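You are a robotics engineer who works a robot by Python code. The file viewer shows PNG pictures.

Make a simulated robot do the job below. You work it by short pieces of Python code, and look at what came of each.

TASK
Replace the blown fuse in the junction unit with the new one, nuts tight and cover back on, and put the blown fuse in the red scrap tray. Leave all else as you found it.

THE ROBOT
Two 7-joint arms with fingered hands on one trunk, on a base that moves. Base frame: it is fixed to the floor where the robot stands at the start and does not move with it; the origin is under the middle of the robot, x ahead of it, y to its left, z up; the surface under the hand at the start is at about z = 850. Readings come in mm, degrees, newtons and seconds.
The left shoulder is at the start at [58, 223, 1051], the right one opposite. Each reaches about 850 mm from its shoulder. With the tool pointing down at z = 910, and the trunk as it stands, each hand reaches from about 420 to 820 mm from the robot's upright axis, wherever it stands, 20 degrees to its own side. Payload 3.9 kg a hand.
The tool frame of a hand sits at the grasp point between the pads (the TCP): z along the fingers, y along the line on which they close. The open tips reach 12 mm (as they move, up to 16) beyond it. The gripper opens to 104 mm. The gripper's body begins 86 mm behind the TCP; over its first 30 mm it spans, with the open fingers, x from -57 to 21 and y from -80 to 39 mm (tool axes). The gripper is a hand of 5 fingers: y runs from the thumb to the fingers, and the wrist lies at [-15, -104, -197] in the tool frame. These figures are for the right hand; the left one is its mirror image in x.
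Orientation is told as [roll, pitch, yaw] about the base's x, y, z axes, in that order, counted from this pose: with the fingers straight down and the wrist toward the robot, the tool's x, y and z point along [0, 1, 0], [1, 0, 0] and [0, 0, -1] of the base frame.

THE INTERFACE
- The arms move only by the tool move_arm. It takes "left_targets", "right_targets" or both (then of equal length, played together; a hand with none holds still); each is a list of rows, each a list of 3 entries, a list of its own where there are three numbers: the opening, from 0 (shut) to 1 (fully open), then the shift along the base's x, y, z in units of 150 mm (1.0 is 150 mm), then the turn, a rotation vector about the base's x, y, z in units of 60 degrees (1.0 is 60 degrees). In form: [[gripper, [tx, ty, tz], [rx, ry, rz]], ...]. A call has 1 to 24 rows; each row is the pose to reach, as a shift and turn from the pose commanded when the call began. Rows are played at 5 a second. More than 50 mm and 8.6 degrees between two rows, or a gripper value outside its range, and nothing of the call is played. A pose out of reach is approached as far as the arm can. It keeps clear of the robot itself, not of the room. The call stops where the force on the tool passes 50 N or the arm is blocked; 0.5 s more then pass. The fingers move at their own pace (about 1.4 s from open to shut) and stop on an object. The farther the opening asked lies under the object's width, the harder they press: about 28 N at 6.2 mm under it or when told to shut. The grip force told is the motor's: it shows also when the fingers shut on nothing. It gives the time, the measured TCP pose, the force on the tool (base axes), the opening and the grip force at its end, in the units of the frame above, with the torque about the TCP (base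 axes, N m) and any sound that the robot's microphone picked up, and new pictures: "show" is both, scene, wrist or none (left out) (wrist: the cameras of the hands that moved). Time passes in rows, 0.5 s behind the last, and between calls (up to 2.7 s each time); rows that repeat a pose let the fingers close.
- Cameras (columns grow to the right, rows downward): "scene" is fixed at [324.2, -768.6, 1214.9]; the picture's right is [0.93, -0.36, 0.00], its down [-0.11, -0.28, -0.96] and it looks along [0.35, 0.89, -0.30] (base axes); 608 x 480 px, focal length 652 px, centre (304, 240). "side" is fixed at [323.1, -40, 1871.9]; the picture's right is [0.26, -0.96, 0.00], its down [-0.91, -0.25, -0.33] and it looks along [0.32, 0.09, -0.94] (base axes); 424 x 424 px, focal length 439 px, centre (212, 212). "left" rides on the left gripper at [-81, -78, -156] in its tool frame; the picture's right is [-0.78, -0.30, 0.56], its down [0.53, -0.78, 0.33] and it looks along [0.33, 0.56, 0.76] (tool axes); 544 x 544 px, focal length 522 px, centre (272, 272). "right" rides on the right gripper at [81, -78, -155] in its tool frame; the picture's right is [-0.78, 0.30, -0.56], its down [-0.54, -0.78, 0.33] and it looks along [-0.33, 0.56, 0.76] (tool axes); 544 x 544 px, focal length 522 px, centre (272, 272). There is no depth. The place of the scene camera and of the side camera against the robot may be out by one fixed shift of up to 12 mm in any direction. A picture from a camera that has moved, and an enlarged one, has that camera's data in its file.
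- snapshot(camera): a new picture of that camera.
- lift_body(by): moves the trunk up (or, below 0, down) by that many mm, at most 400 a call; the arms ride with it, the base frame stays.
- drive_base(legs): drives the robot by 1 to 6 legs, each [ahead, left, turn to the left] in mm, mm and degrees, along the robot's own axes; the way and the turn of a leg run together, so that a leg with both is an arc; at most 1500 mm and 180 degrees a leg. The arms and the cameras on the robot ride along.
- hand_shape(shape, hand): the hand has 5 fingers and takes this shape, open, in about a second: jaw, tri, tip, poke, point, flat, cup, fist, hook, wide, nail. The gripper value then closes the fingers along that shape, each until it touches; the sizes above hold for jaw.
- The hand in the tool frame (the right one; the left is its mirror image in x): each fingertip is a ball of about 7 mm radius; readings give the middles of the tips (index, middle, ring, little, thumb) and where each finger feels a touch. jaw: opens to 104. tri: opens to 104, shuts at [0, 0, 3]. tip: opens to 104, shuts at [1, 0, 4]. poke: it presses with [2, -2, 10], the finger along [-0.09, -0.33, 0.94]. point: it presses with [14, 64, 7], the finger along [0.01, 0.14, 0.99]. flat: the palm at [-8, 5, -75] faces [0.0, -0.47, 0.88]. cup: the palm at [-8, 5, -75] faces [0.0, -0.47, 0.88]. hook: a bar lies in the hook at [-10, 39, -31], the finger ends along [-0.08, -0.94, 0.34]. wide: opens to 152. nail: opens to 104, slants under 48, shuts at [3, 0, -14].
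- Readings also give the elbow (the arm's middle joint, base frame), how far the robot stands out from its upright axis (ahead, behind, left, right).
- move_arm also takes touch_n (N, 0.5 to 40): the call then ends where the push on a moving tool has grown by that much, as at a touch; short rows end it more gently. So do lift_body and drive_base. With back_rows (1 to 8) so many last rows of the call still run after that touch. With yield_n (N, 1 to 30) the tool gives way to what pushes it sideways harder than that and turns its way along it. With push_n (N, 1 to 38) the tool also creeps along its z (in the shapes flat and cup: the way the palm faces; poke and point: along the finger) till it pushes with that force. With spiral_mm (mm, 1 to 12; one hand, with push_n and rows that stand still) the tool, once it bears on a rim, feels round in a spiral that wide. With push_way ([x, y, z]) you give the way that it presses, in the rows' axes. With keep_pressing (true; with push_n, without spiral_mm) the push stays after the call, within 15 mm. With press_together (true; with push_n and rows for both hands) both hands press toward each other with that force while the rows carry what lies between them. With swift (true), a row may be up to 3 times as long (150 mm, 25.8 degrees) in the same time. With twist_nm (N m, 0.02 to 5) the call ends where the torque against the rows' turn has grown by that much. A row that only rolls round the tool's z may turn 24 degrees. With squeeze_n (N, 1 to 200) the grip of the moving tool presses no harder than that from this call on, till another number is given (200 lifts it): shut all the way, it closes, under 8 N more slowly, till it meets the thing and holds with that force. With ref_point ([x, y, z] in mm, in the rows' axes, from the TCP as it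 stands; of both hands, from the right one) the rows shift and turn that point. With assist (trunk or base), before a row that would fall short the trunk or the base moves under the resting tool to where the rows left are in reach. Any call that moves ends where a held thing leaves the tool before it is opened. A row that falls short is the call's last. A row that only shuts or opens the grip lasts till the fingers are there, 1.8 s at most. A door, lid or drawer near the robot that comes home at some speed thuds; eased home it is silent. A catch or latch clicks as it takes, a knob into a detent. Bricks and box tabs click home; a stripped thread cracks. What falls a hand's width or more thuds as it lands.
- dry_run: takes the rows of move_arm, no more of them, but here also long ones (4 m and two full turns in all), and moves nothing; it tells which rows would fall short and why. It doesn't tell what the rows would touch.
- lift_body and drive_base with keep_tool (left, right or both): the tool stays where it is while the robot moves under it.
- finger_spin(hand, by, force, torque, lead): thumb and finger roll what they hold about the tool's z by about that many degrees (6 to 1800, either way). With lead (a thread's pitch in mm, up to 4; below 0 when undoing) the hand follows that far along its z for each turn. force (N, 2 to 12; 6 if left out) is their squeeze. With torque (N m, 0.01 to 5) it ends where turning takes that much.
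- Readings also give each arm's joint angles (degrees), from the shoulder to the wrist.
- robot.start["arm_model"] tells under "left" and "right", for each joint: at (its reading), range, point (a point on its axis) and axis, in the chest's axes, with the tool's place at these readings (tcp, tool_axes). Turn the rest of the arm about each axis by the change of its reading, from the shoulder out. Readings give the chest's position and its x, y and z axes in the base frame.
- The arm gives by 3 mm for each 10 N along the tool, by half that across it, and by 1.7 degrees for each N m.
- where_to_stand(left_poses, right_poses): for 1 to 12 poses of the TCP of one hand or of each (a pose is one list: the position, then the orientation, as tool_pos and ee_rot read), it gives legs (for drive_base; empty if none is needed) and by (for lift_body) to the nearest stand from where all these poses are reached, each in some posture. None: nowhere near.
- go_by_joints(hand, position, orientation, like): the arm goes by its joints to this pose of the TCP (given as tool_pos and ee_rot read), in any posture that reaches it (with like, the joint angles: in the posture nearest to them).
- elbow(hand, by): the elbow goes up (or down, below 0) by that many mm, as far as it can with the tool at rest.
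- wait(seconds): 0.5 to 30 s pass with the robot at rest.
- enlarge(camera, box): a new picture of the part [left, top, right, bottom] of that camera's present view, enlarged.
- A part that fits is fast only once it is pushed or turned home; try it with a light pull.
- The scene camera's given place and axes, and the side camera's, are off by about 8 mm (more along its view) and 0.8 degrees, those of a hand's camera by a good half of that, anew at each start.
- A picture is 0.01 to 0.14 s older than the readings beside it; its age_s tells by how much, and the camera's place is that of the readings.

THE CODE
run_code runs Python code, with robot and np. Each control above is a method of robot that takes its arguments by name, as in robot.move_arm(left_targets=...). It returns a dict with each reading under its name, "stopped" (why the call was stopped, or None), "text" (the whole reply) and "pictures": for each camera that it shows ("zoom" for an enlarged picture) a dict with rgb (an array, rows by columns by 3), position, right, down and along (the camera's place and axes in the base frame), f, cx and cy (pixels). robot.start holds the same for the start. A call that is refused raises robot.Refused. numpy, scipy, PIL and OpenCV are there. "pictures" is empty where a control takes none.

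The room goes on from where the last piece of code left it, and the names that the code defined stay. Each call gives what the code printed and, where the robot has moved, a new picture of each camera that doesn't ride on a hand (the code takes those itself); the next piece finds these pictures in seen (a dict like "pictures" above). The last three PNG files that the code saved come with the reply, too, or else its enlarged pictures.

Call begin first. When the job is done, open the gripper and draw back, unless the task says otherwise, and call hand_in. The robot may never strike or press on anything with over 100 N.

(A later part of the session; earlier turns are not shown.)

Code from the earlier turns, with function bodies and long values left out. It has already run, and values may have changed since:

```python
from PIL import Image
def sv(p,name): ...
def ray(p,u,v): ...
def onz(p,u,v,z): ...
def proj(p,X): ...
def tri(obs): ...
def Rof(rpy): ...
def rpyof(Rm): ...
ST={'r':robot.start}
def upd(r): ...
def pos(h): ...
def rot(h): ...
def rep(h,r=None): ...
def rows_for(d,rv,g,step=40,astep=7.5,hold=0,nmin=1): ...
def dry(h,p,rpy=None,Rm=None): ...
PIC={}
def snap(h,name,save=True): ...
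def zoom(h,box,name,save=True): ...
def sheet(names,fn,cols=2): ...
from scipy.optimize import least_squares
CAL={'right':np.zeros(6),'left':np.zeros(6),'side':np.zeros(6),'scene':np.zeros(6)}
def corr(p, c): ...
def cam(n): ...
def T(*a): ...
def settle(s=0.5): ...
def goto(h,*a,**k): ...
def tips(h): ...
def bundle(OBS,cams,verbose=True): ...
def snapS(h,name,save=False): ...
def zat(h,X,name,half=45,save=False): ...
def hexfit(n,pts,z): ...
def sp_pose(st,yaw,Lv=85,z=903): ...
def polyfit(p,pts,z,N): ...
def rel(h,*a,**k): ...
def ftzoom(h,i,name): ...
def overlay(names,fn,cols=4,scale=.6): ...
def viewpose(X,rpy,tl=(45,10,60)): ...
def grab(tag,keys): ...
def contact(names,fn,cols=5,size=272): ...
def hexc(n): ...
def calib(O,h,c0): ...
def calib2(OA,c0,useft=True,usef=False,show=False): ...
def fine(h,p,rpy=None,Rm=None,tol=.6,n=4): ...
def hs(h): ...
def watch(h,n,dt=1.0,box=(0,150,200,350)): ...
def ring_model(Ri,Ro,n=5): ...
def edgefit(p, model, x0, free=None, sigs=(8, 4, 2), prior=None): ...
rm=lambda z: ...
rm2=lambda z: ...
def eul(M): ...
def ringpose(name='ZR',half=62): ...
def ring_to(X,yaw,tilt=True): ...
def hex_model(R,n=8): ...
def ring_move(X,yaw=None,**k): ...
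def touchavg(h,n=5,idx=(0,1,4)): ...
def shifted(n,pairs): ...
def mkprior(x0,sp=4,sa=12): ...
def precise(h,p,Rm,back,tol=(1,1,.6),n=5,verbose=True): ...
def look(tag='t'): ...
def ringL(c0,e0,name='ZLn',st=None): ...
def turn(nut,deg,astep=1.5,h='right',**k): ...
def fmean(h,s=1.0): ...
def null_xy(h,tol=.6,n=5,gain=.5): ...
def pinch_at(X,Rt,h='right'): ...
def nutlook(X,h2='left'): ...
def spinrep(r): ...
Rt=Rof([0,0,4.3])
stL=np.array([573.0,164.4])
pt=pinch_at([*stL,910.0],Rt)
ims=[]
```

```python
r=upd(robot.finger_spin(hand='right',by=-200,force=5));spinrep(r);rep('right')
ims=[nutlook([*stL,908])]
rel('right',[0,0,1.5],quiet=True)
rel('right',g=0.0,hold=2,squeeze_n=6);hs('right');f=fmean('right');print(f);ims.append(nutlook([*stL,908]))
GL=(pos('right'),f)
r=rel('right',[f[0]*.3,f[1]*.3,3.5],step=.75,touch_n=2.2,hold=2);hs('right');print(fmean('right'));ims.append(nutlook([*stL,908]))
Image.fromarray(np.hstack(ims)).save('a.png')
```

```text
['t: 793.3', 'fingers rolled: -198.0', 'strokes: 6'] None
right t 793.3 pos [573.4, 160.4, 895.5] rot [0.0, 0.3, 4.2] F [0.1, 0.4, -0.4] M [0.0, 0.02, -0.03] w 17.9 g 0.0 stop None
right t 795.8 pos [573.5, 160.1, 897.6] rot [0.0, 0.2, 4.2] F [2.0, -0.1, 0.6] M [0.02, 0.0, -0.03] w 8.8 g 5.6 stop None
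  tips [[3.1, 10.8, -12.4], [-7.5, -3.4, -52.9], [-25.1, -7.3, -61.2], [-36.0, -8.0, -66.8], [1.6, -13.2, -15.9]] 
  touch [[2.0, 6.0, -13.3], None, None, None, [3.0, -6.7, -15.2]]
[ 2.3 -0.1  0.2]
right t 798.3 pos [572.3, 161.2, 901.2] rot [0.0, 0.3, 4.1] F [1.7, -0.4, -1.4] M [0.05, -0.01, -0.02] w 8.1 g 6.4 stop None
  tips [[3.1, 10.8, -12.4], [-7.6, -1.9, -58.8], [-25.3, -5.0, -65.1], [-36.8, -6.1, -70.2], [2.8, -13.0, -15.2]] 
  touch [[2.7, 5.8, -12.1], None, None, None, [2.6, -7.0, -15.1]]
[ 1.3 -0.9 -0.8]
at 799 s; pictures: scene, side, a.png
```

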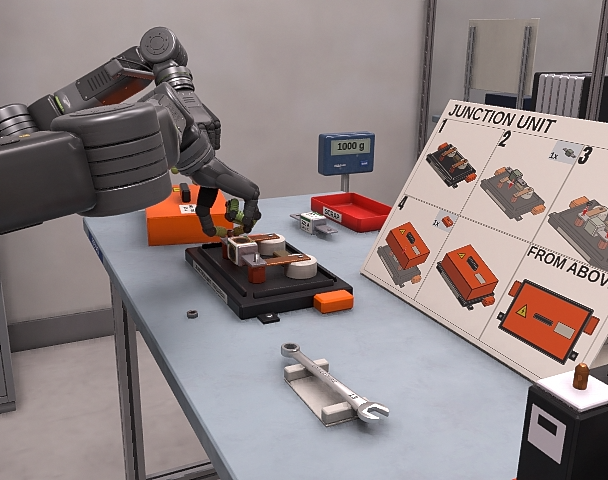

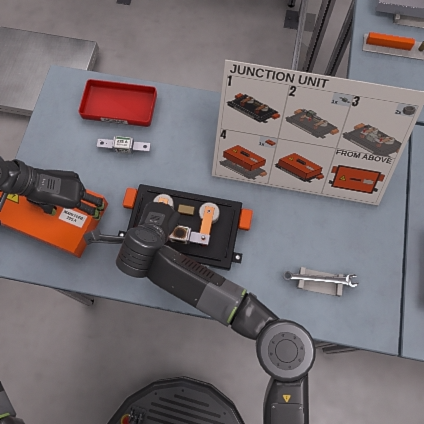

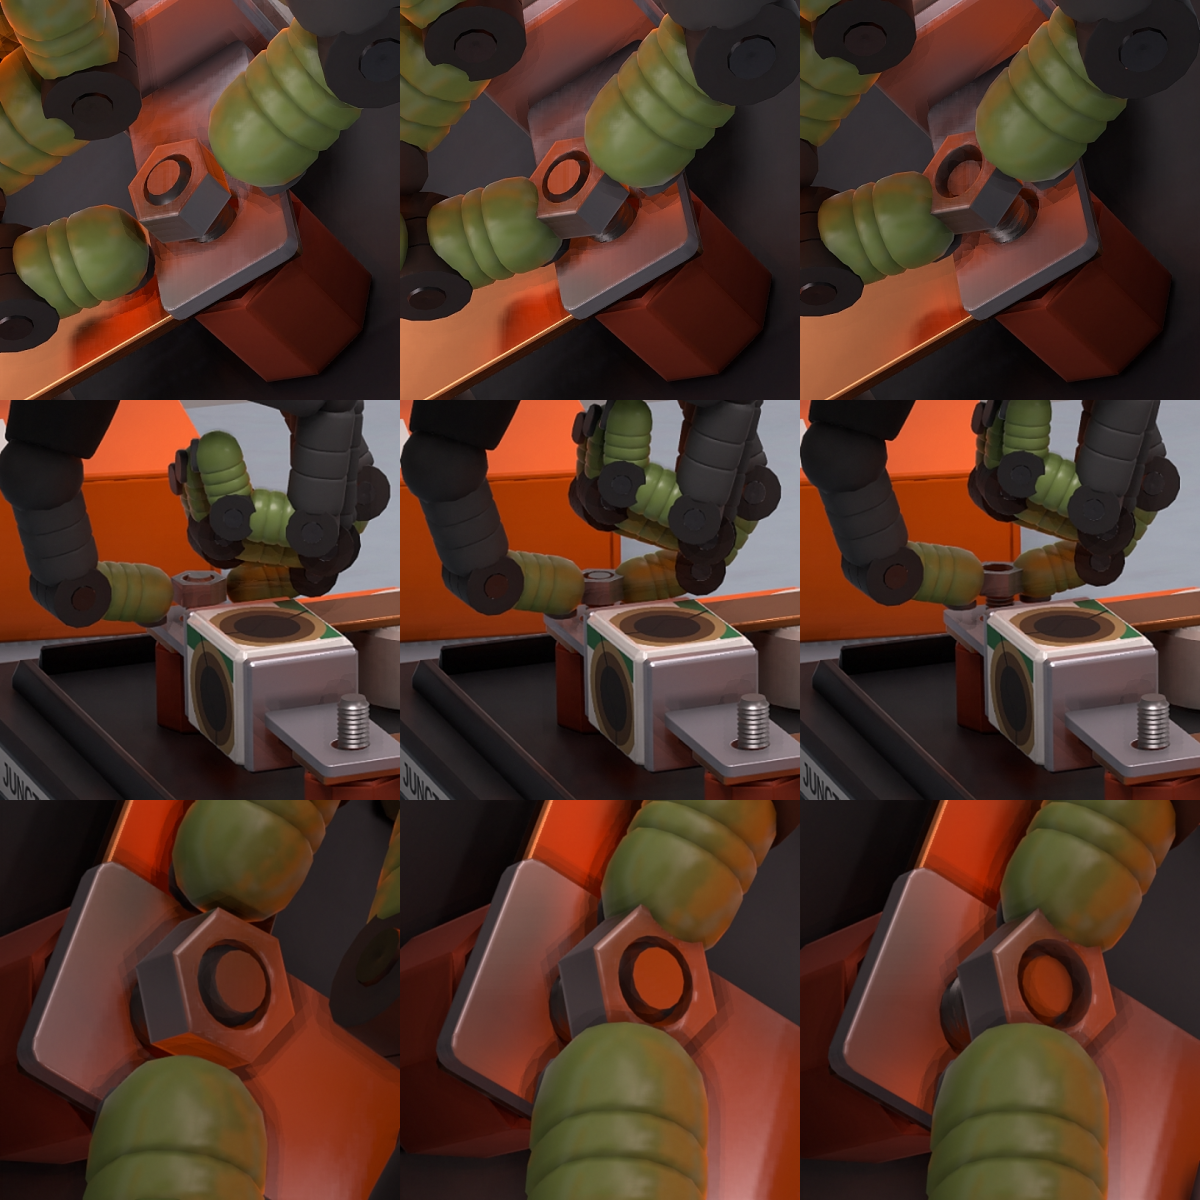

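```python
rel('right',[.7,-.3,6],step=1.5,hold=1);hs('right')
rel('right',[0,0,22],step=6,hold=1);hs('right')
zat('right',tips('right')[[0,4]].mean(0),'NH',40)
goto('right',pinch_at([474,85,940],Rt),Rm=Rt,step=20)
goto('right',pinch_at([474,85,870],Rt),Rm=Rt,step=15,hold=1)
r=rel('right',[0,0,-15],step=1.5,touch_n=2,hold=1);hs('right');print(tips('right')[[0,4]])
rel('right',g=14/104,hold=1,quiet=True)
rel('right',g=24/104,hold=1,quiet=True)
rel('right',[0,0,25],step=6,hold=1)
zat('right',[474,85,854],'NH2',50)
rel('right',[0,0,70],step=25)
goto('right',[500,-120,1000],[0,0,20])
sheet(['NH','NH2'],'a.png')
```

```text
right t 800.7 pos [575.3, 160.6, 906.2] rot [0.0, 0.3, 4.2] F [0.0, -0.2, 1.1] M [0.0, -0.02, 0.0] w 8.2 g 6.3 stop None
  tips [[3.1, 10.8, -12.4], [-7.6, -1.9, -58.8], [-25.3, -5.0, -65.1], [-36.8, -6.1, -70.2], [2.8, -13.0, -15.2]] 
  touch [[2.9, 6.5, -12.7], None, None, None, [3.0, -7.2, -15.0]]
right t 801.9 pos [574.0, 160.9, 927.0] rot [0.0, 0.3, 4.2] F [-0.5, 0.5, -0.2] M [0.0, 0.03, 0.01] w 8.2 g 6.6 stop None
  tips [[3.1, 10.8, -12.4], [-7.6, -1.9, -58.8], [-25.3, -5.0, -65.1], [-36.8, -6.1, -70.2], [2.8, -13.0, -15.2]] 
  touch [[3.2, 6.2, -13.5], None, None, None, [2.6, -7.6, -14.9]]
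right t 804.2 pos [474.0, 81.1, 928.0] rot [0.1, -0.1, 4.1] F [0.2, 0.4, -0.4] M [0.01, -0.02, -0.02] w 8.2 g 6.0 stop None
right t 806.1 pos [475.2, 83.3, 854.2] rot [0.1, 0.0, 4.3] F [0.2, -0.2, 0.6] M [0.02, 0.03, 0.0] w 8.2 g 6.0 stop None
right t 808.8 pos [476.6, 82.2, 843.9] rot [0.1, 0.0, 4.3] F [-0.9, -0.3, 1.0] M [-0.02, -0.01, 0.02] w 8.0 g 6.2 stop stopped in row 11 (right hand): the force on the tool changed by as much as was asked; the commanded pose now lies on the row's line, as far along as the tool got
  tips [[4.2, 9.7, -14.2], [-7.6, -1.9, -58.8], [-25.9, -4.2, -65.4], [-37.2, -6.0, -71.2], [3.3, -13.3, -15.1]] 
  touch [[3.8, 6.4, -12.9], None, None, None, [3.3, -6.6, -15.2]]
[[486.   87.1 858.1]
 [463.1  84.5 859. ]]
right t 812.5 pos [476.3, 83.0, 866.6] rot [0.0, -0.1, 4.2] F [0.5, 0.0, -0.2] M [-0.01, 0.0, -0.05] w 24.1 g 0.0 stop None
right t 814.3 pos [476.2, 82.5, 936.5] rot [0.1, 0.0, 4.2] F [-0.4, -0.6, -0.1] M [0.02, 0.0, 0.0] w 24.1 g 0.1 stop None
right t 816.4 pos [500.6, -120.8, 1000.6] rot [0.2, -0.4, 19.9] F [-0.6, 0.0, 0.2] M [0.03, 0.02, -0.03] w 24.1 g 0.0 stop None
at 816 s; pictures: scene, side, a.png
```

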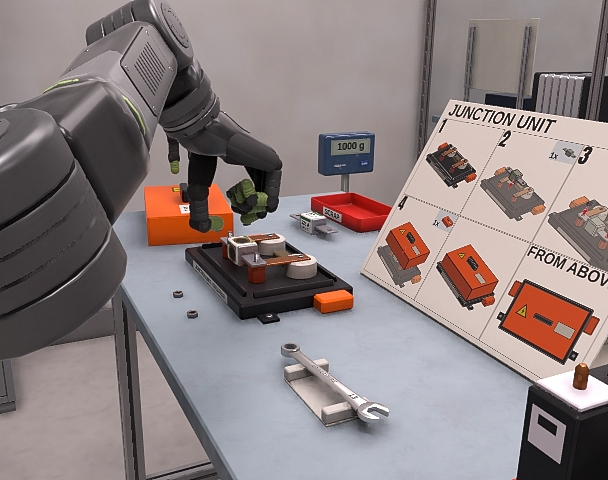

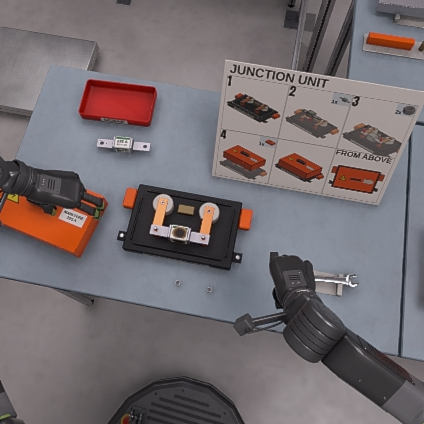

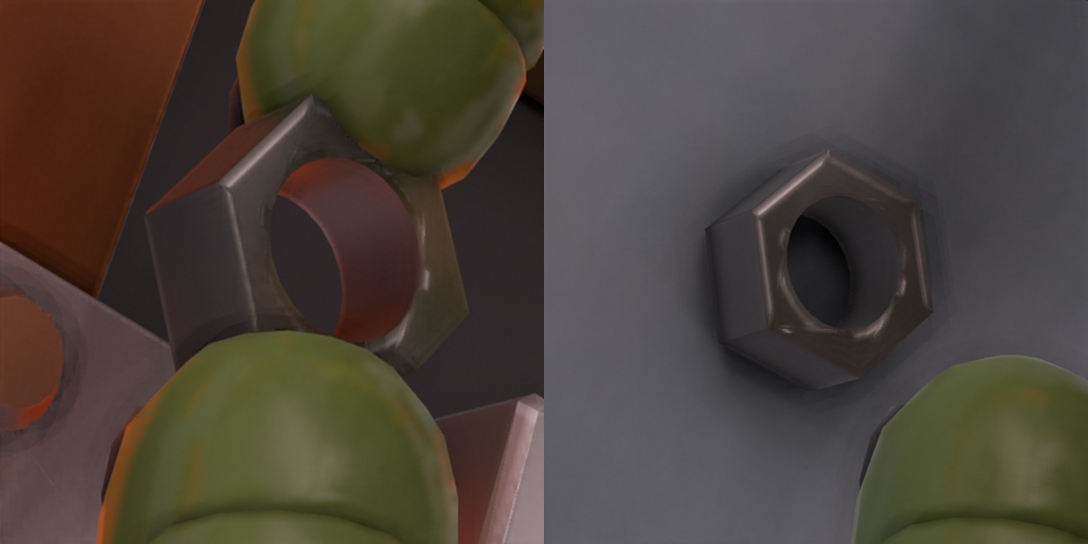

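```python
p=robot.snapshot(camera='side')['pictures']['side'];p['h']='side';PIC['S1']=p
# fit a shift of the side camera from known points
known=[((573.8,164.5,914),(156,228)),((582,53,914),(203,238)),((478,11,856),(209.5,289)),((475,86,856),(178,283)),((771.4,378.4,866.5),(101.5,143)),((789,266.2,867),(145.5,146.5)),((560,-156.2,873),(290,274))]
s=least_squares(lambda c:np.r_[np.concatenate([proj(corr(p,c),X)-uv for X,uv in known])/.7,c/[8,8,10,.8,.8,.8]],np.zeros(6));CAL['side']=s.x;print(s.x,np.abs(s.fun).max())
for uv in [(85,80),(157,87),(151,126),(79,118)]: print(onz(cam('S1'),*uv,875))
for pitch in (0,-15,-30):
    print(pitch);dry('left',[780,322,875],[0,pitch,9]);dry('left',[878,370,880],[0,pitch,9])
print(robot.where_to_stand(left_poses=[[878,370,880,0,0,9],[780,322,875,0,0,9],[578,108,906,0,0,4]])['text'])
```

```text
[ 0.8  1.8 -2.4 -0.1 -0.1  0.4] 1.941936744594435
[934.8 483.3 875. ]
[963.4 288.6 875. ]
[845.7 268.  875. ]
[820.1 457.1 875. ]
0
every row is in reach
left fingertips at the last pose, as now bent (base frame): [[830.0, 322.0, 872.0], [826.0, 339.0, 872.0], [769.0, 346.0, 932.0], [766.0, 357.0, 937.0], [731.0, 315.0, 872.0]]
left hand would fall short: row 1 (row 1: the arm is stretched; short by 138.0 mm and 33.0 degrees; no clear posture reaches the last pose from here; it does with the base 200.0 mm ahead and 0.0 to the left; with assist the robot looks for a place from which the rows are in reach)
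left fingertips at the last pose, as now bent (base frame): [[928.0, 370.0, 877.0], [924.0, 387.0, 877.0], [867.0, 394.0, 937.0], [864.0, 405.0, 942.0], [829.0, 363.0, 877.0]]
-15
every row is in reach
left fingertips at the last pose, as now bent (base frame): [[829.0, 321.0, 884.0], [825.0, 339.0, 884.0], [755.0, 344.0, 928.0], [751.0, 354.0, 932.0], [733.0, 315.0, 860.0]]
left hand would fall short: row 1 (row 1: the arm is stretched; short by 73.0 mm and 18.0 degrees; the last pose is in reach with the trunk moved by -150.0 mm; with assist the robot looks for a place from which the rows are in reach)
left fingertips at the last pose, as now bent (base frame): [[927.0, 369.0, 889.0], [923.0, 387.0, 889.0], [853.0, 392.0, 933.0], [849.0, 402.0, 937.0], [831.0, 363.0, 865.0]]
-30
every row is in reach
left fingertips at the last pose, as now bent (base frame): [[825.0, 321.0, 897.0], [822.0, 338.0, 896.0], [742.0, 342.0, 920.0], [737.0, 352.0, 924.0], [739.0, 316.0, 848.0]]
left hand would fall short: row 1 (row 1: the arm is stretched; short by 21.0 mm and 5.0 degrees; the last pose is in reach with the trunk moved by -150.0 mm; with assist the robot looks for a place from which the rows are in reach)
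left fingertips at the last pose, as now bent (base frame): [[923.0, 369.0, 902.0], [920.0, 386.0, 901.0], [840.0, 390.0, 925.0], [835.0, 400.0, 929.0], [837.0, 364.0, 853.0]]
legs: [[225.0, 75.0, 0.0]]
by: 0.0
at 816 s; pictures: scene, side
```

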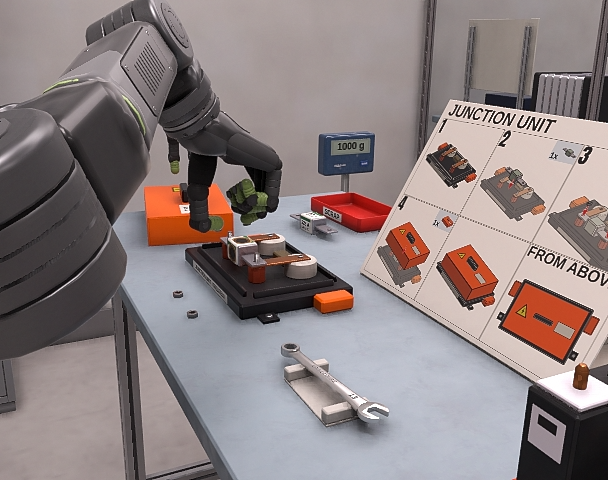

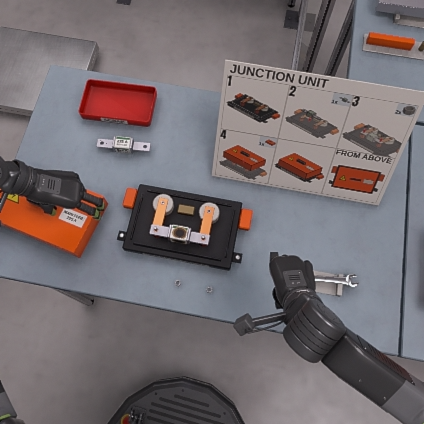

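```python
FC=np.array([577.8,108.6])
goto('right',[470,-200,1020],[0,0,20])
goto('left',[560,200,990],[0,0,-30],g=0.55)
goto('left',[*FC,960],[0,0,4.3])
goto('left',[*FC,930],[0,0,4.3],hold=1)
snapS('left','L13',True)
print(onz(cam('L13'),0,0,900));zat('scene',[*FC,905],'b',50,True)
p=cam('L13');print(proj(p,[573.8,164.5,914]),proj(p,[582,53,914]))
```

```text
right t 818.3 pos [469.7, -200.2, 1020.3] rot [-0.2, 0.1, 19.9] F [0.0, 0.7, -0.3] M [0.01, 0.0, -0.01] w 24.1 g 0.0 stop None
left t 820.7 pos [561.2, 199.5, 992.5] rot [0.0, -0.4, -29.9] F [0.5, -0.3, -0.1] M [-0.01, -0.05, 0.0] w 56.4 g 0.0 stop None
left t 822.7 pos [576.8, 109.4, 958.1] rot [0.1, 0.2, 4.4] F [0.5, 0.7, -0.1] M [-0.02, 0.02, -0.02] w 56.4 g 0.1 stop None
left t 824.3 pos [577.7, 107.2, 932.4] rot [-0.1, -0.1, 4.4] F [-0.8, -0.9, -0.1] M [0.0, 0.01, -0.01] w 56.4 g 0.0 stop None
[1122.2  335.6  900. ]
[183.4 433.7] [426.8 287.2]
at 825 s; pictures: scene, side, L13.png, b.png
```

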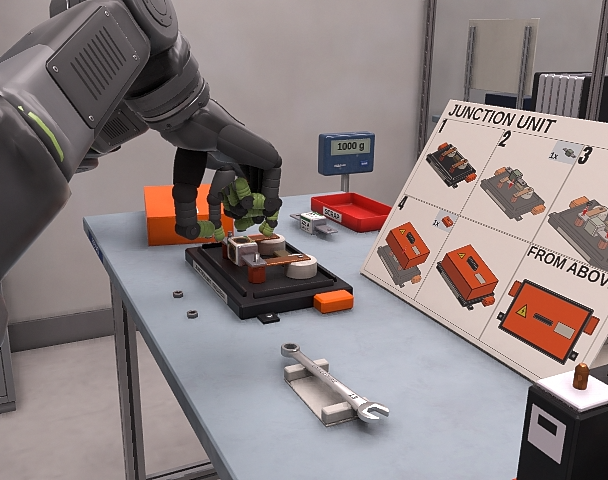

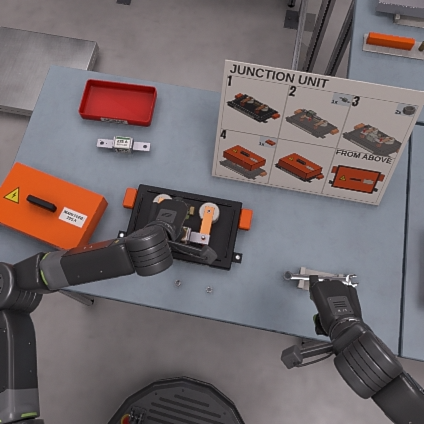

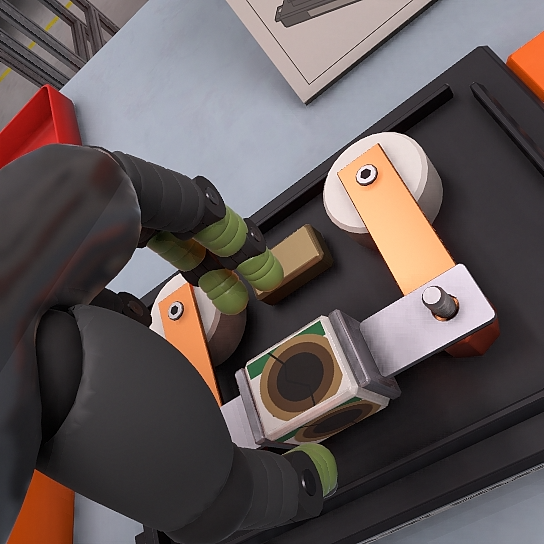

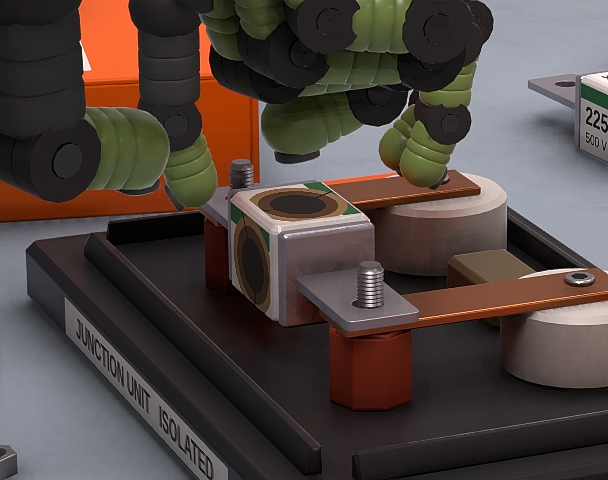

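```python
print(onz(cam('L13'),298,377,915),onz(cam('L13'),432,295,914))
goto('left',[*FC,906],[0,0,4.3],step=4,touch_n=3,hold=1)
rel('left',g=0.36,hold=1,quiet=True,squeeze_n=10)
rel('left',g=0.0,hold=2,squeeze_n=10);hs('left');f=fmean('left');print(f)
snap('left','L14',False);FG0=(pos('left'),rot('left'))
r=rel('left',[f[0]*.3,f[1]*.3,8],step=1.5,touch_n=5,hold=2);hs('left')
snap('left','L15',False);sheet(['L14','L15'],'a.png');zat('scene',[*FC,905],'b',50,True)
```

```text
[573.5 107.4 915. ] [578.7  52.6 914. ]
left t 827.5 pos [576.8, 106.8, 904.7] rot [0.0, 0.0, 4.4] F [0.4, 1.1, -0.8] M [0.02, 0.0, -0.02] w 56.4 g 0.1 stop None
left t 830.3 pos [576.6, 106.9, 904.5] rot [-0.1, 0.0, 4.4] F [0.1, -0.8, -0.1] M [-0.01, -0.01, 0.02] w 27.7 g 10.0 stop None
  tips [[-8.0, 20.5, 4.5], [8.3, 21.4, 4.0], [25.0, -6.7, -61.1], [35.1, -8.6, -66.0], [0.5, -21.7, 3.0]] 
  touch [[-8.1, 16.3, 4.2], [7.1, 16.4, 4.6], None, None, [0.0, -16.4, 3.2]]
[ 0.3 -0.6 -0.5]
left t 833.0 pos [576.8, 107.8, 912.4] rot [-0.1, 0.0, 4.4] F [1.1, 1.4, -2.0] M [0.01, 0.0, 0.0] w 27.6 g 9.8 stop None
  tips [[-7.4, 21.1, 4.4], [8.3, 21.4, 4.0], [24.1, -5.2, -64.8], [37.3, -6.4, -70.2], [0.5, -21.7, 3.0]] 
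  touch [[-7.8, 16.5, 3.1], [7.6, 16.3, 4.0], None, None, [-0.1, -16.2, 3.5]]
at 833 s; pictures: scene, side, a.png, b.png
```

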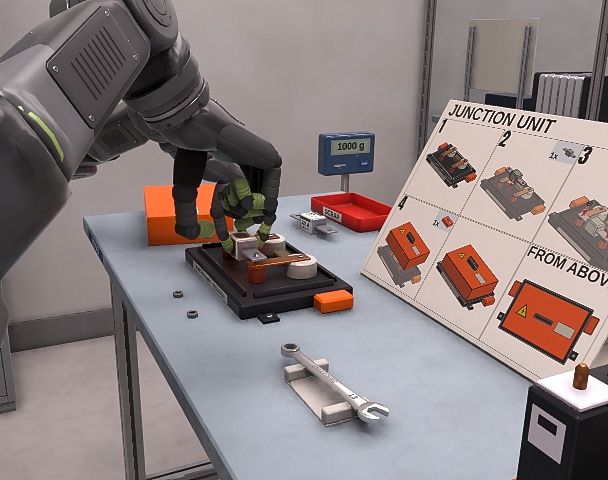

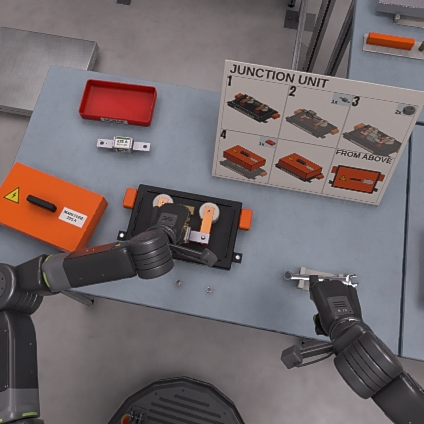

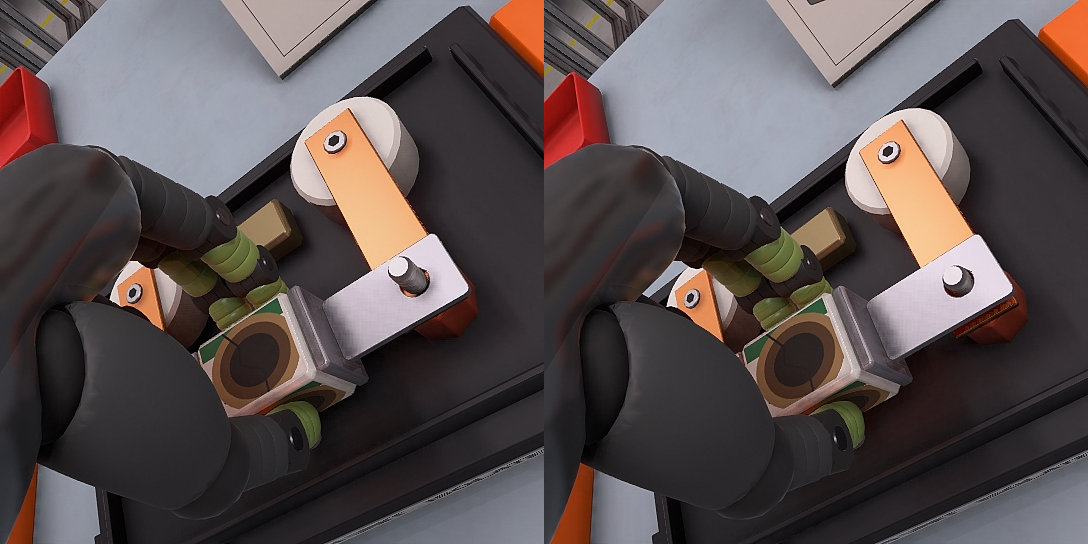

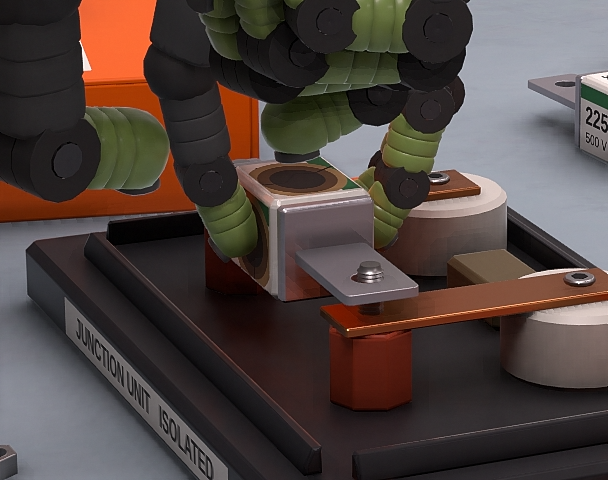

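```python
r=rel('left',[0,0,9],step=1.5,touch_n=5,hold=2);hs('left');snapS('left','L16');zat('left',[582,53,914],'ZF0',50)
rel('left',[0,0,50],step=10)
goto('left',[640,330,990],[0,0,9],step=25)
snapS('left','L17');sheet(['L16','L17'],'a.png')
r=upd(robot.drive_base(legs=[[170,30,0]]));print(r['text'][-700:]);rep('left');rep('right');hs('left')
dry('left',[880,372,880],[0,0,9])
```

```text
left t 834.8 pos [576.4, 108.0, 922.2] rot [-0.1, 0.0, 4.4] F [0.0, -0.1, -1.4] M [0.01, -0.01, -0.04] w 27.6 g 10.7 stop None
  tips [[-7.4, 21.1, 4.4], [8.3, 21.4, 4.0], [24.1, -5.2, -64.8], [37.3, -6.4, -70.2], [0.5, -21.7, 3.0]] 
  touch [[-7.5, 15.9, 3.9], [7.7, 15.9, 4.1], None, None, [0.2, -15.9, 2.6]]
left t 837.1 pos [577.3, 107.1, 972.6] rot [0.0, 0.0, 4.4] F [-0.6, 0.0, -2.4] M [0.0, 0.01, 0.02] w 27.8 g 10.0 stop None
left t 840.6 pos [640.2, 330.5, 990.0] rot [0.1, -0.2, 9.0] F [-0.2, -0.9, -1.5] M [0.02, 0.0, 0.01] w 28.1 g 10.1 stop None
1051.6]
right_tool_pos: [640.4, -169.8, 1019.9]
right_ee_rot: [-0.3, 0.1, 19.9]
right_wrist_force: [0.4, 0.1, -0.3]
right_moment: [0.0, -0.02, 0.0]
right_grip_width: 24.1
right_grasp_force: 0.0
right_shape: nail
right_fingertips: [[1.5, 19.5, -12.6], [-8.5, -3.9, -47.3], [-25.0, -7.4, -55.1], [-36.8, -8.2, -61.9], [1.7, -20.4, -14.5]]
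right_joint angles: [115.6, 58.9, -75.4, 117.9, -93.5, 82.9, -139.0]
right_elbow: [404.6, -465.9, 1109.0]
trunk travel left (down, up): [-175.0, 217.0]
robot x, y, heading: [167.9, 29.2, -0.2]
stands out: [696.0, 424.0, 530.0, 564.0]
chest position: [191.2, 29.7, 1056.4]
chest axes: [[0.9857, -0.0023, -0.1687], [0.0023, 1.0, -0.0002], [0.1687, -0.0002, 0.9857]]
left t 843.7 pos [809.7, 358.6, 990.6] rot [0.0, -0.1, 8.8] F [0.1, 0.0, -1.8] M [0.01, 0.0, -0.03] w 28.1 g 10.0 stop None
right t 843.7 pos [640.4, -169.8, 1019.9] rot [-0.3, 0.1, 19.9] F [0.4, 0.1, -0.3] M [0.0, -0.02, 0.0] w 24.1 g 0.0 stop None
  tips [[-8.5, 20.0, 4.7], [9.4, 21.2, 4.4], [25.5, -4.1, -65.9], [37.5, -5.0, -70.1], [0.0, -21.2, 3.2]] 
  touch [[-9.0, 16.8, 4.4], [9.7, 15.8, 4.0], None, None, [0.3, -16.8, 3.3]]
every row is in reach
left fingertips at the last pose, as now bent (base frame): [[902.0, 366.0, 876.0], [900.0, 385.0, 876.0], [873.0, 396.0, 946.0], [871.0, 408.0, 950.0], [860.0, 369.0, 877.0]]
at 844 s; pictures: scene, side, a.png
```

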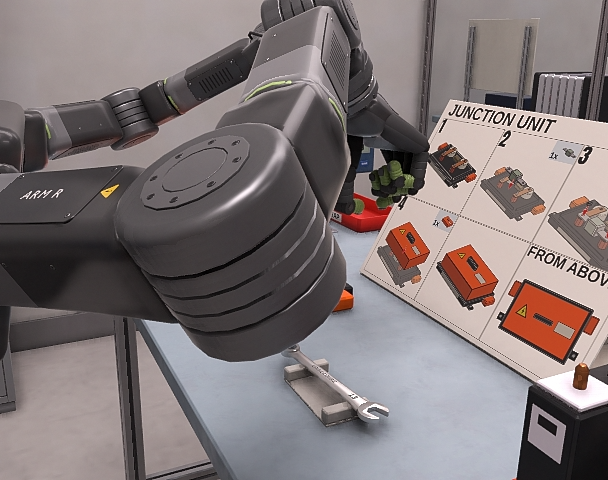

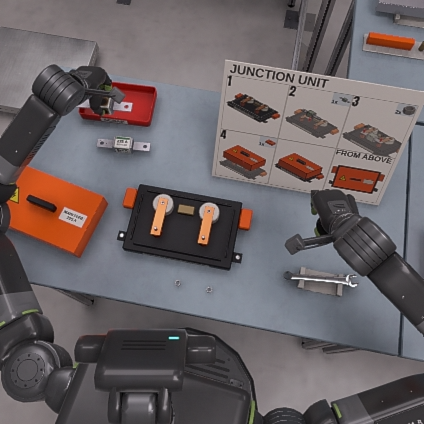

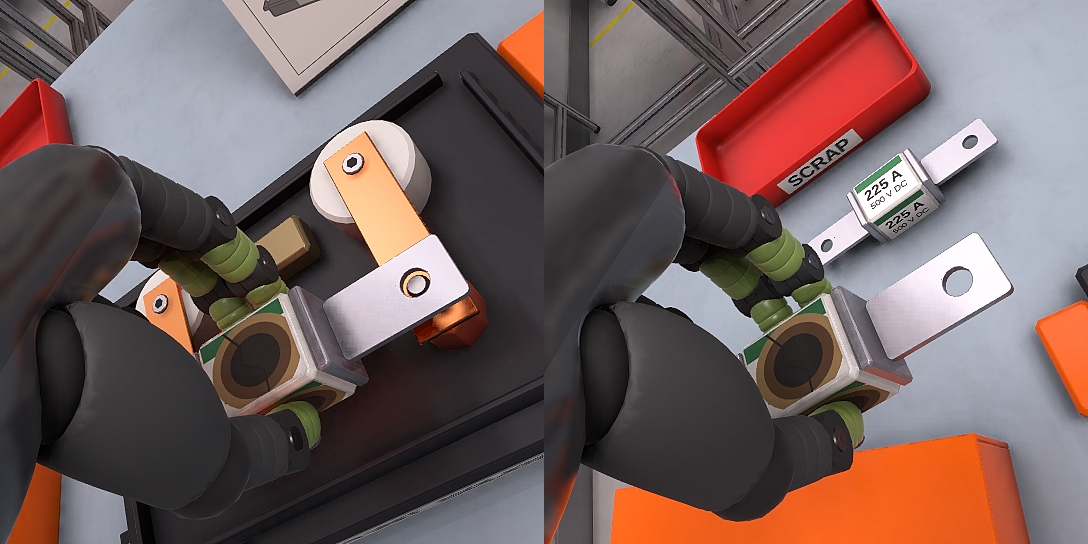

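```python
goto('left',[887,373,930],[0,0,7.5],step=20,hold=1)
snapS('left','L18',True);zoom('side',[60,50,200,170],'b');hs('left')
```

```text
left t 845.8 pos [885.9, 372.8, 930.4] rot [0.2, -0.1, 7.7] F [-0.6, -0.1, -2.2] M [0.03, -0.02, 0.01] w 27.2 g 9.6 stop None
  tips [[-8.5, 20.0, 4.7], [8.2, 19.4, 3.8], [25.5, -4.1, -65.9], [37.5, -5.0, -70.1], [0.0, -21.2, 3.2]] 
  touch [[-9.1, 15.0, 4.2], [8.0, 16.1, 4.2], None, None, [-0.5, -17.1, 2.8]]
at 847 s; pictures: scene, side, L18.png, b.png
```

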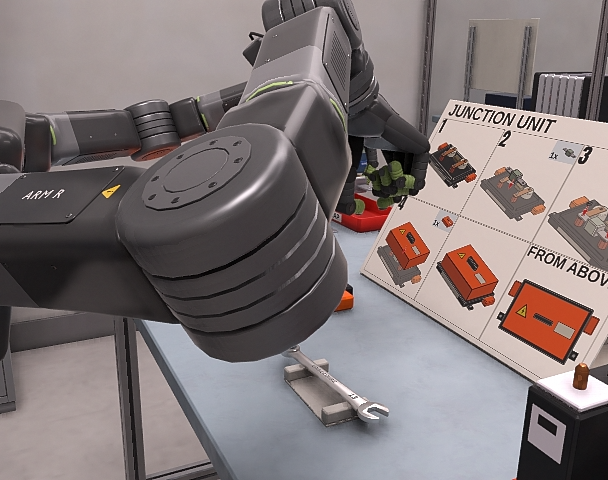

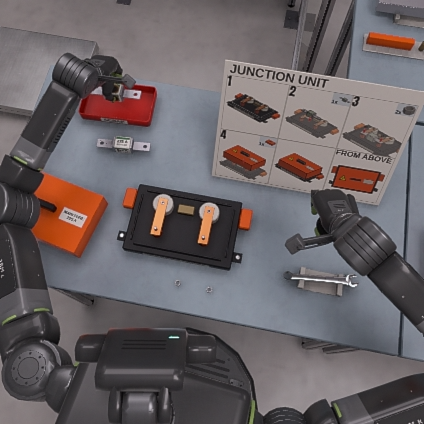

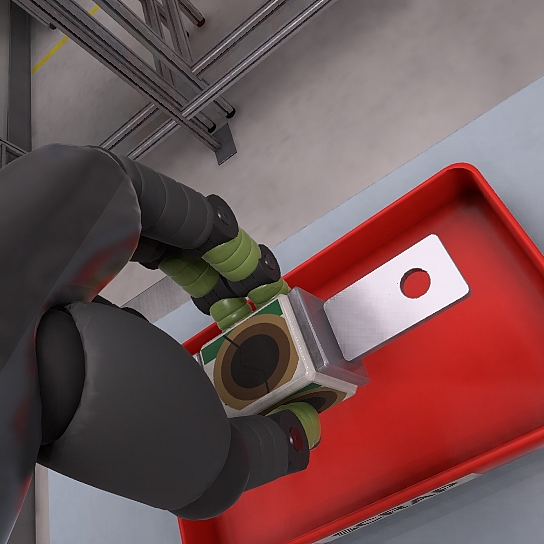

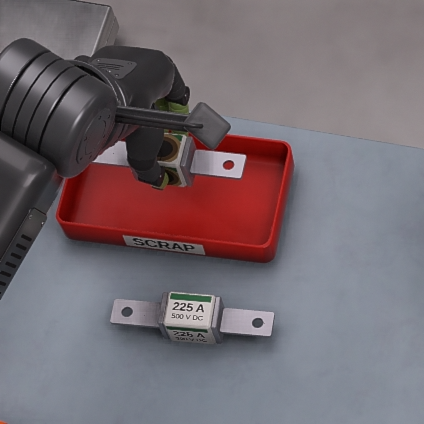

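```python
rel('left',[0,0,-40],step=8,touch_n=3)
r=rel('left',[0,0,-25],step=2,touch_n=2.5,hold=1)
rel('left',g=0.45,hold=1,quiet=True)
rel('left',[0,0,60],step=10,touch_n=4)
snap('left','L19',False)
NF=np.array([780.2,322.3]);
goto('left',[NF[0]-25,NF[1]+10,935],[0,0,9],g=0.55,hold=1);snapS('left','L20')
goto('left',[*NF,905],[0,0,9],hold=1,step=10);snapS('left','L21')
sheet(['L19','L20','L21'],'a.png',3);zoom('side',[60,50,200,170],'b')
```

```text
left t 848.6 pos [887.5, 372.5, 890.6] rot [0.2, -0.1, 7.7] F [-0.5, -0.5, -0.7] M [-0.01, 0.0, 0.01] w 27.5 g 10.2 stop None
left t 851.2 pos [887.2, 372.2, 874.2] rot [0.2, 0.0, 7.7] F [0.1, 0.4, -0.9] M [0.0, 0.01, -0.01] w 27.8 g 9.8 stop stopped in row 10 (left hand): the force on the tool changed by as much as was asked; the commanded pose now lies on the row's line, as far along as the tool got
left t 855.7 pos [887.2, 373.6, 936.5] rot [0.1, -0.1, 7.8] F [-0.2, 0.5, -0.2] M [0.01, -0.02, -0.02] w 46.8 g 0.0 stop None
left t 857.7 pos [756.3, 332.7, 934.8] rot [0.1, 0.0, 8.7] F [0.3, 1.2, 0.0] M [-0.01, -0.04, 0.01] w 55.6 g 0.1 stop None
left t 860.3 pos [777.9, 320.2, 903.8] rot [0.1, 0.2, 9.2] F [0.3, 0.1, 0.3] M [0.01, -0.05, -0.01] w 55.6 g 0.1 stop None
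at 861 s; pictures: scene, side, a.png, b.png
```

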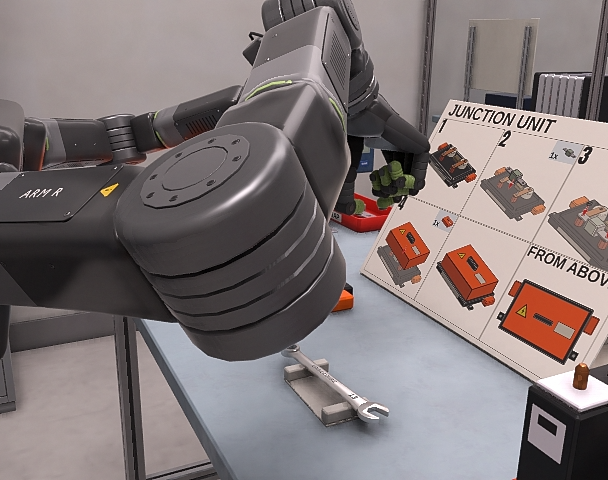

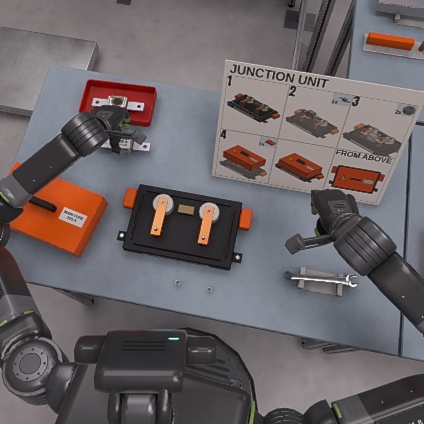

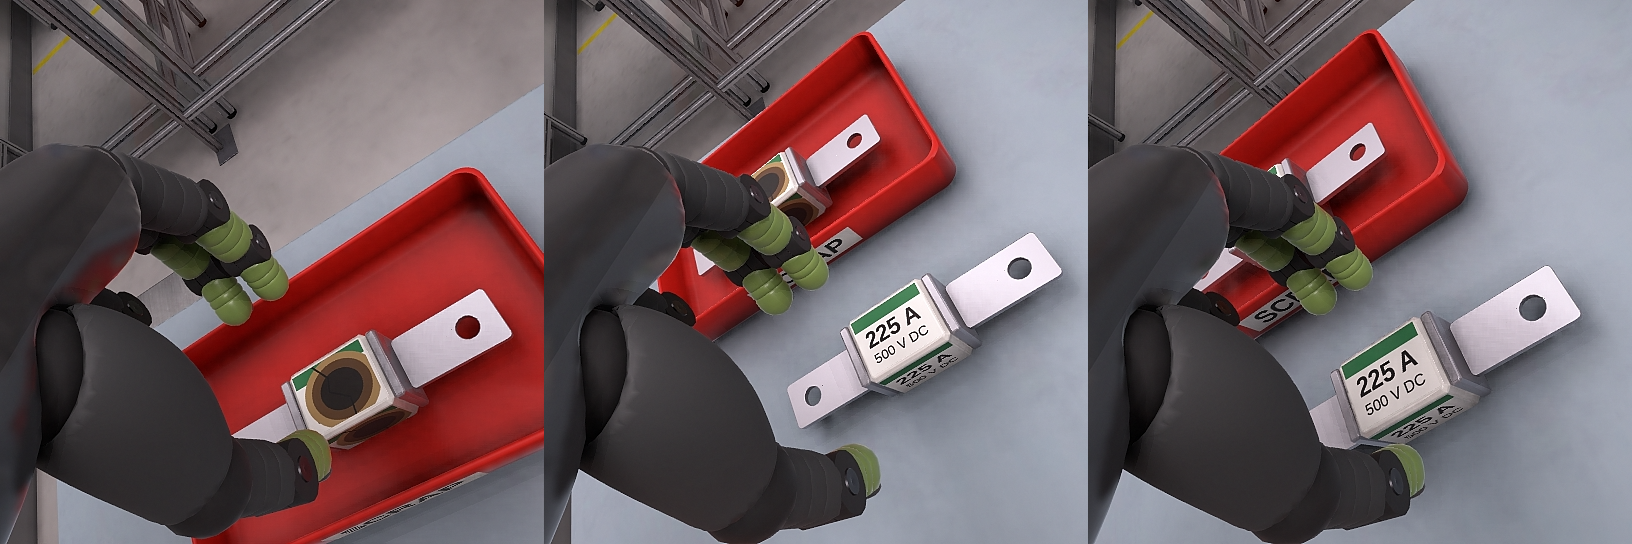

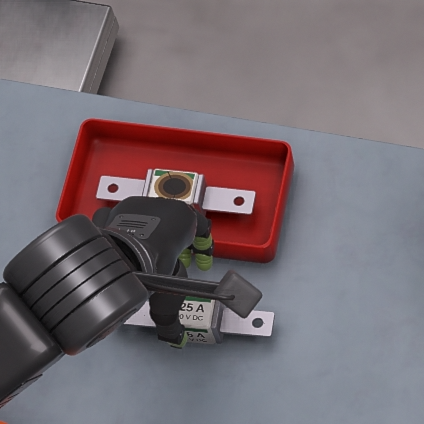

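```python
p=cam('L14');h0=(onz(p,415,282,901.8)-p['tp'])@p['tR'];print('old hole in tool',h0)
a=onz(cam('L20'),475,267,867.5);b=onz(cam('L20'),269,396,867.5);c=onz(cam('L21'),444,307,867.5);print(a,b,c,np.linalg.norm(a-b))
yaw=np.degrees(np.arctan2(*(b-a)[1::-1]))-90;print(yaw)
Rt=Rof([0,0,yaw]);pg=c-Rt@np.array([-55.2,h0[1],h0[2]]);print(pg)
goto('left',pg,Rm=Rt,step=4,touch_n=3,hold=1)
precise('left',pg,Rt,[0,0,5],tol=(1,1,1),n=3)
rel('left',g=0.36,hold=1,quiet=True,squeeze_n=10)
rel('left',g=0.0,hold=2,squeeze_n=10);hs('left')
snap('left','L22',False)
rel('left',[0,0,20],step=4,hold=1);hs('left');snap('left','L23',False);sheet(['L14','L22','L23'],'a.png',3)
```

```text
old hole in tool [-53.8   0.3   2.8]
[785.8 266.8 867.5] [766.2 377.6 867.5] [787.4 266.7 867.5] 112.50908575719134
10.062464831566786
[777.4 321.  870.3]
left t 863.9 pos [778.5, 321.8, 868.5] rot [-0.2, -0.2, 9.7] F [-0.1, 0.2, 0.3] M [-0.02, 0.01, 0.0] w 55.6 g 0.1 stop None
  err(tool) [-0.6 -1.2 -1.9] rv [0.2 0.2 0.4]
  err(tool) [ 0.4 -0.4  1.1] rv [ 0.2  0.2 -0.1]
  err(tool) [-1.2  0.5 -0.3] rv [-0.  -0.3 -0.1]
left t 871.1 pos [776.8, 322.1, 870.1] rot [0.1, 0.3, 10.2] F [0.3, -0.4, -0.5] M [0.04, -0.01, 0.03] w 28.0 g 10.0 stop None
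  tips [[-8.8, 20.4, 3.3], [8.1, 20.6, 4.5], [23.8, -7.9, -62.1], [35.4, -7.6, -67.8], [-0.2, -21.8, 3.2]] 
  touch [[-8.6, 15.7, 4.1], [8.1, 16.0, 3.9], None, None, [0.8, -15.0, 2.8]]
left t 872.5 pos [776.8, 322.1, 890.3] rot [0.1, 0.3, 10.2] F [0.9, 0.4, -1.3] M [-0.01, 0.0, 0.01] w 28.1 g 10.2 stop None
  tips [[-8.8, 20.4, 3.3], [8.1, 20.6, 4.5], [24.6, -4.8, -65.1], [37.0, -4.7, -71.2], [-0.2, -21.8, 3.2]] 
  touch [[-8.9, 15.9, 4.4], [8.4, 15.7, 4.5], None, None, [-0.1, -16.4, 2.5]]
at 872 s; pictures: scene, side, a.png
```

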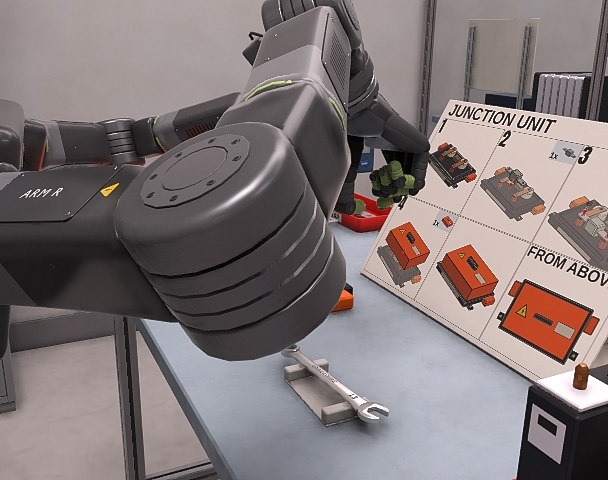

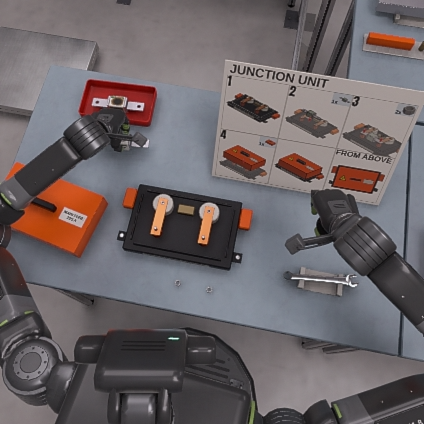

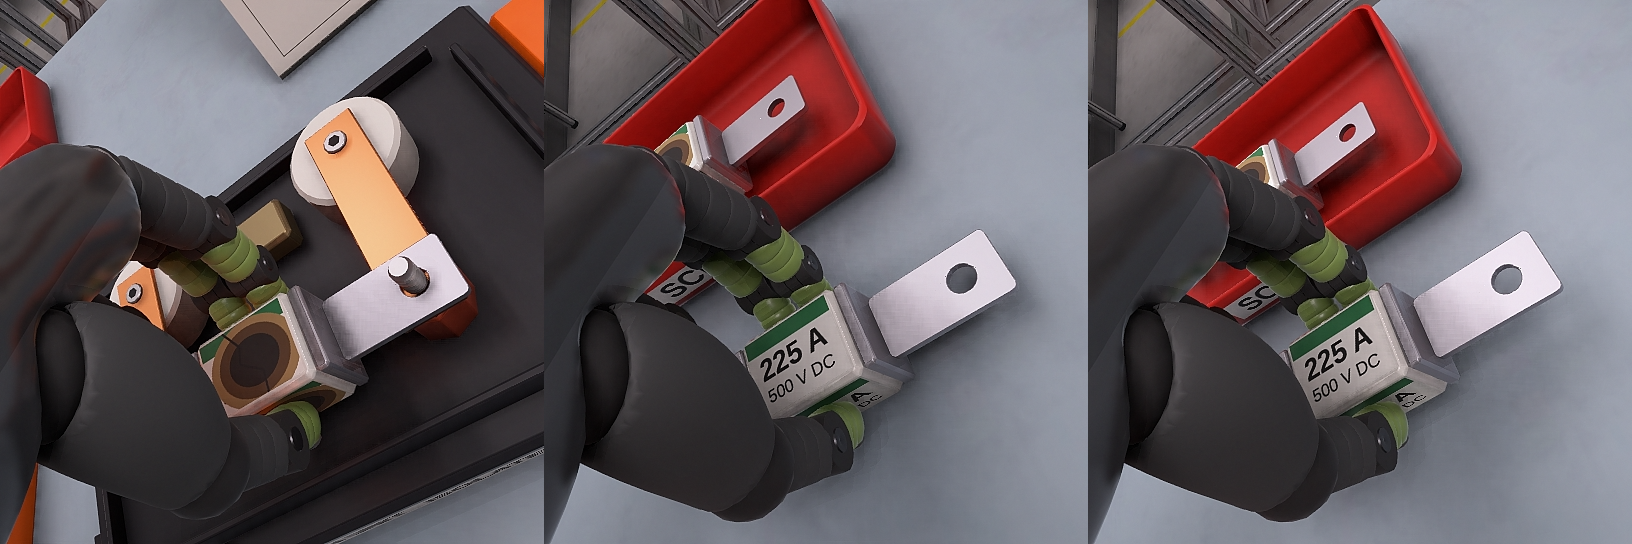

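```python
rel('left',[0,0,80],step=15)
r=upd(robot.drive_base(legs=[[-168,-29,0.2]]));print(r['robot x, y, heading'],r['stopped']);rep('left')
goto('left',[576.6,107.8,970],[0,0,4.4],step=25)
goto('left',[576.6,107.8,928],[0,0,4.4],step=8,touch_n=3,hold=1)
snapS('left','L24');zat('left',[582,53,914],'ZF1',50);hs('left')
sheet(['L16','L24','ZF0','ZF1'],'a.png');zat('scene',[*FC,905],'b',50,True)
```

```text
left t 874.0 pos [778.5, 319.9, 968.6] rot [0.2, 0.4, 10.2] F [0.3, 0.3, -1.7] M [-0.01, 0.02, 0.0] w 28.1 g 9.8 stop None
[1.8, 1.3, -0.1] None
left t 876.2 pos [607.2, 294.7, 969.1] rot [0.0, 0.4, 10.4] F [-0.7, -0.7, -1.2] M [0.02, -0.01, -0.05] w 28.0 g 10.0 stop None
left t 879.6 pos [577.4, 108.7, 969.3] rot [0.1, 0.1, 4.5] F [-0.1, 0.4, -1.6] M [0.03, -0.01, 0.02] w 28.0 g 10.0 stop None
left t 882.3 pos [576.8, 105.0, 928.5] rot [0.0, -0.3, 4.4] F [-0.2, 0.1, -1.5] M [0.03, 0.02, 0.03] w 28.0 g 10.0 stop None
  tips [[-8.8, 20.4, 3.3], [8.1, 20.6, 4.5], [26.2, -3.9, -65.0], [37.0, -4.7, -71.2], [-0.2, -21.8, 3.2]] 
  touch [[-9.6, 16.3, 3.9], [8.2, 15.3, 3.8], None, None, [-0.1, -16.7, 2.0]]
at 883 s; pictures: scene, side, a.png, b.png
```

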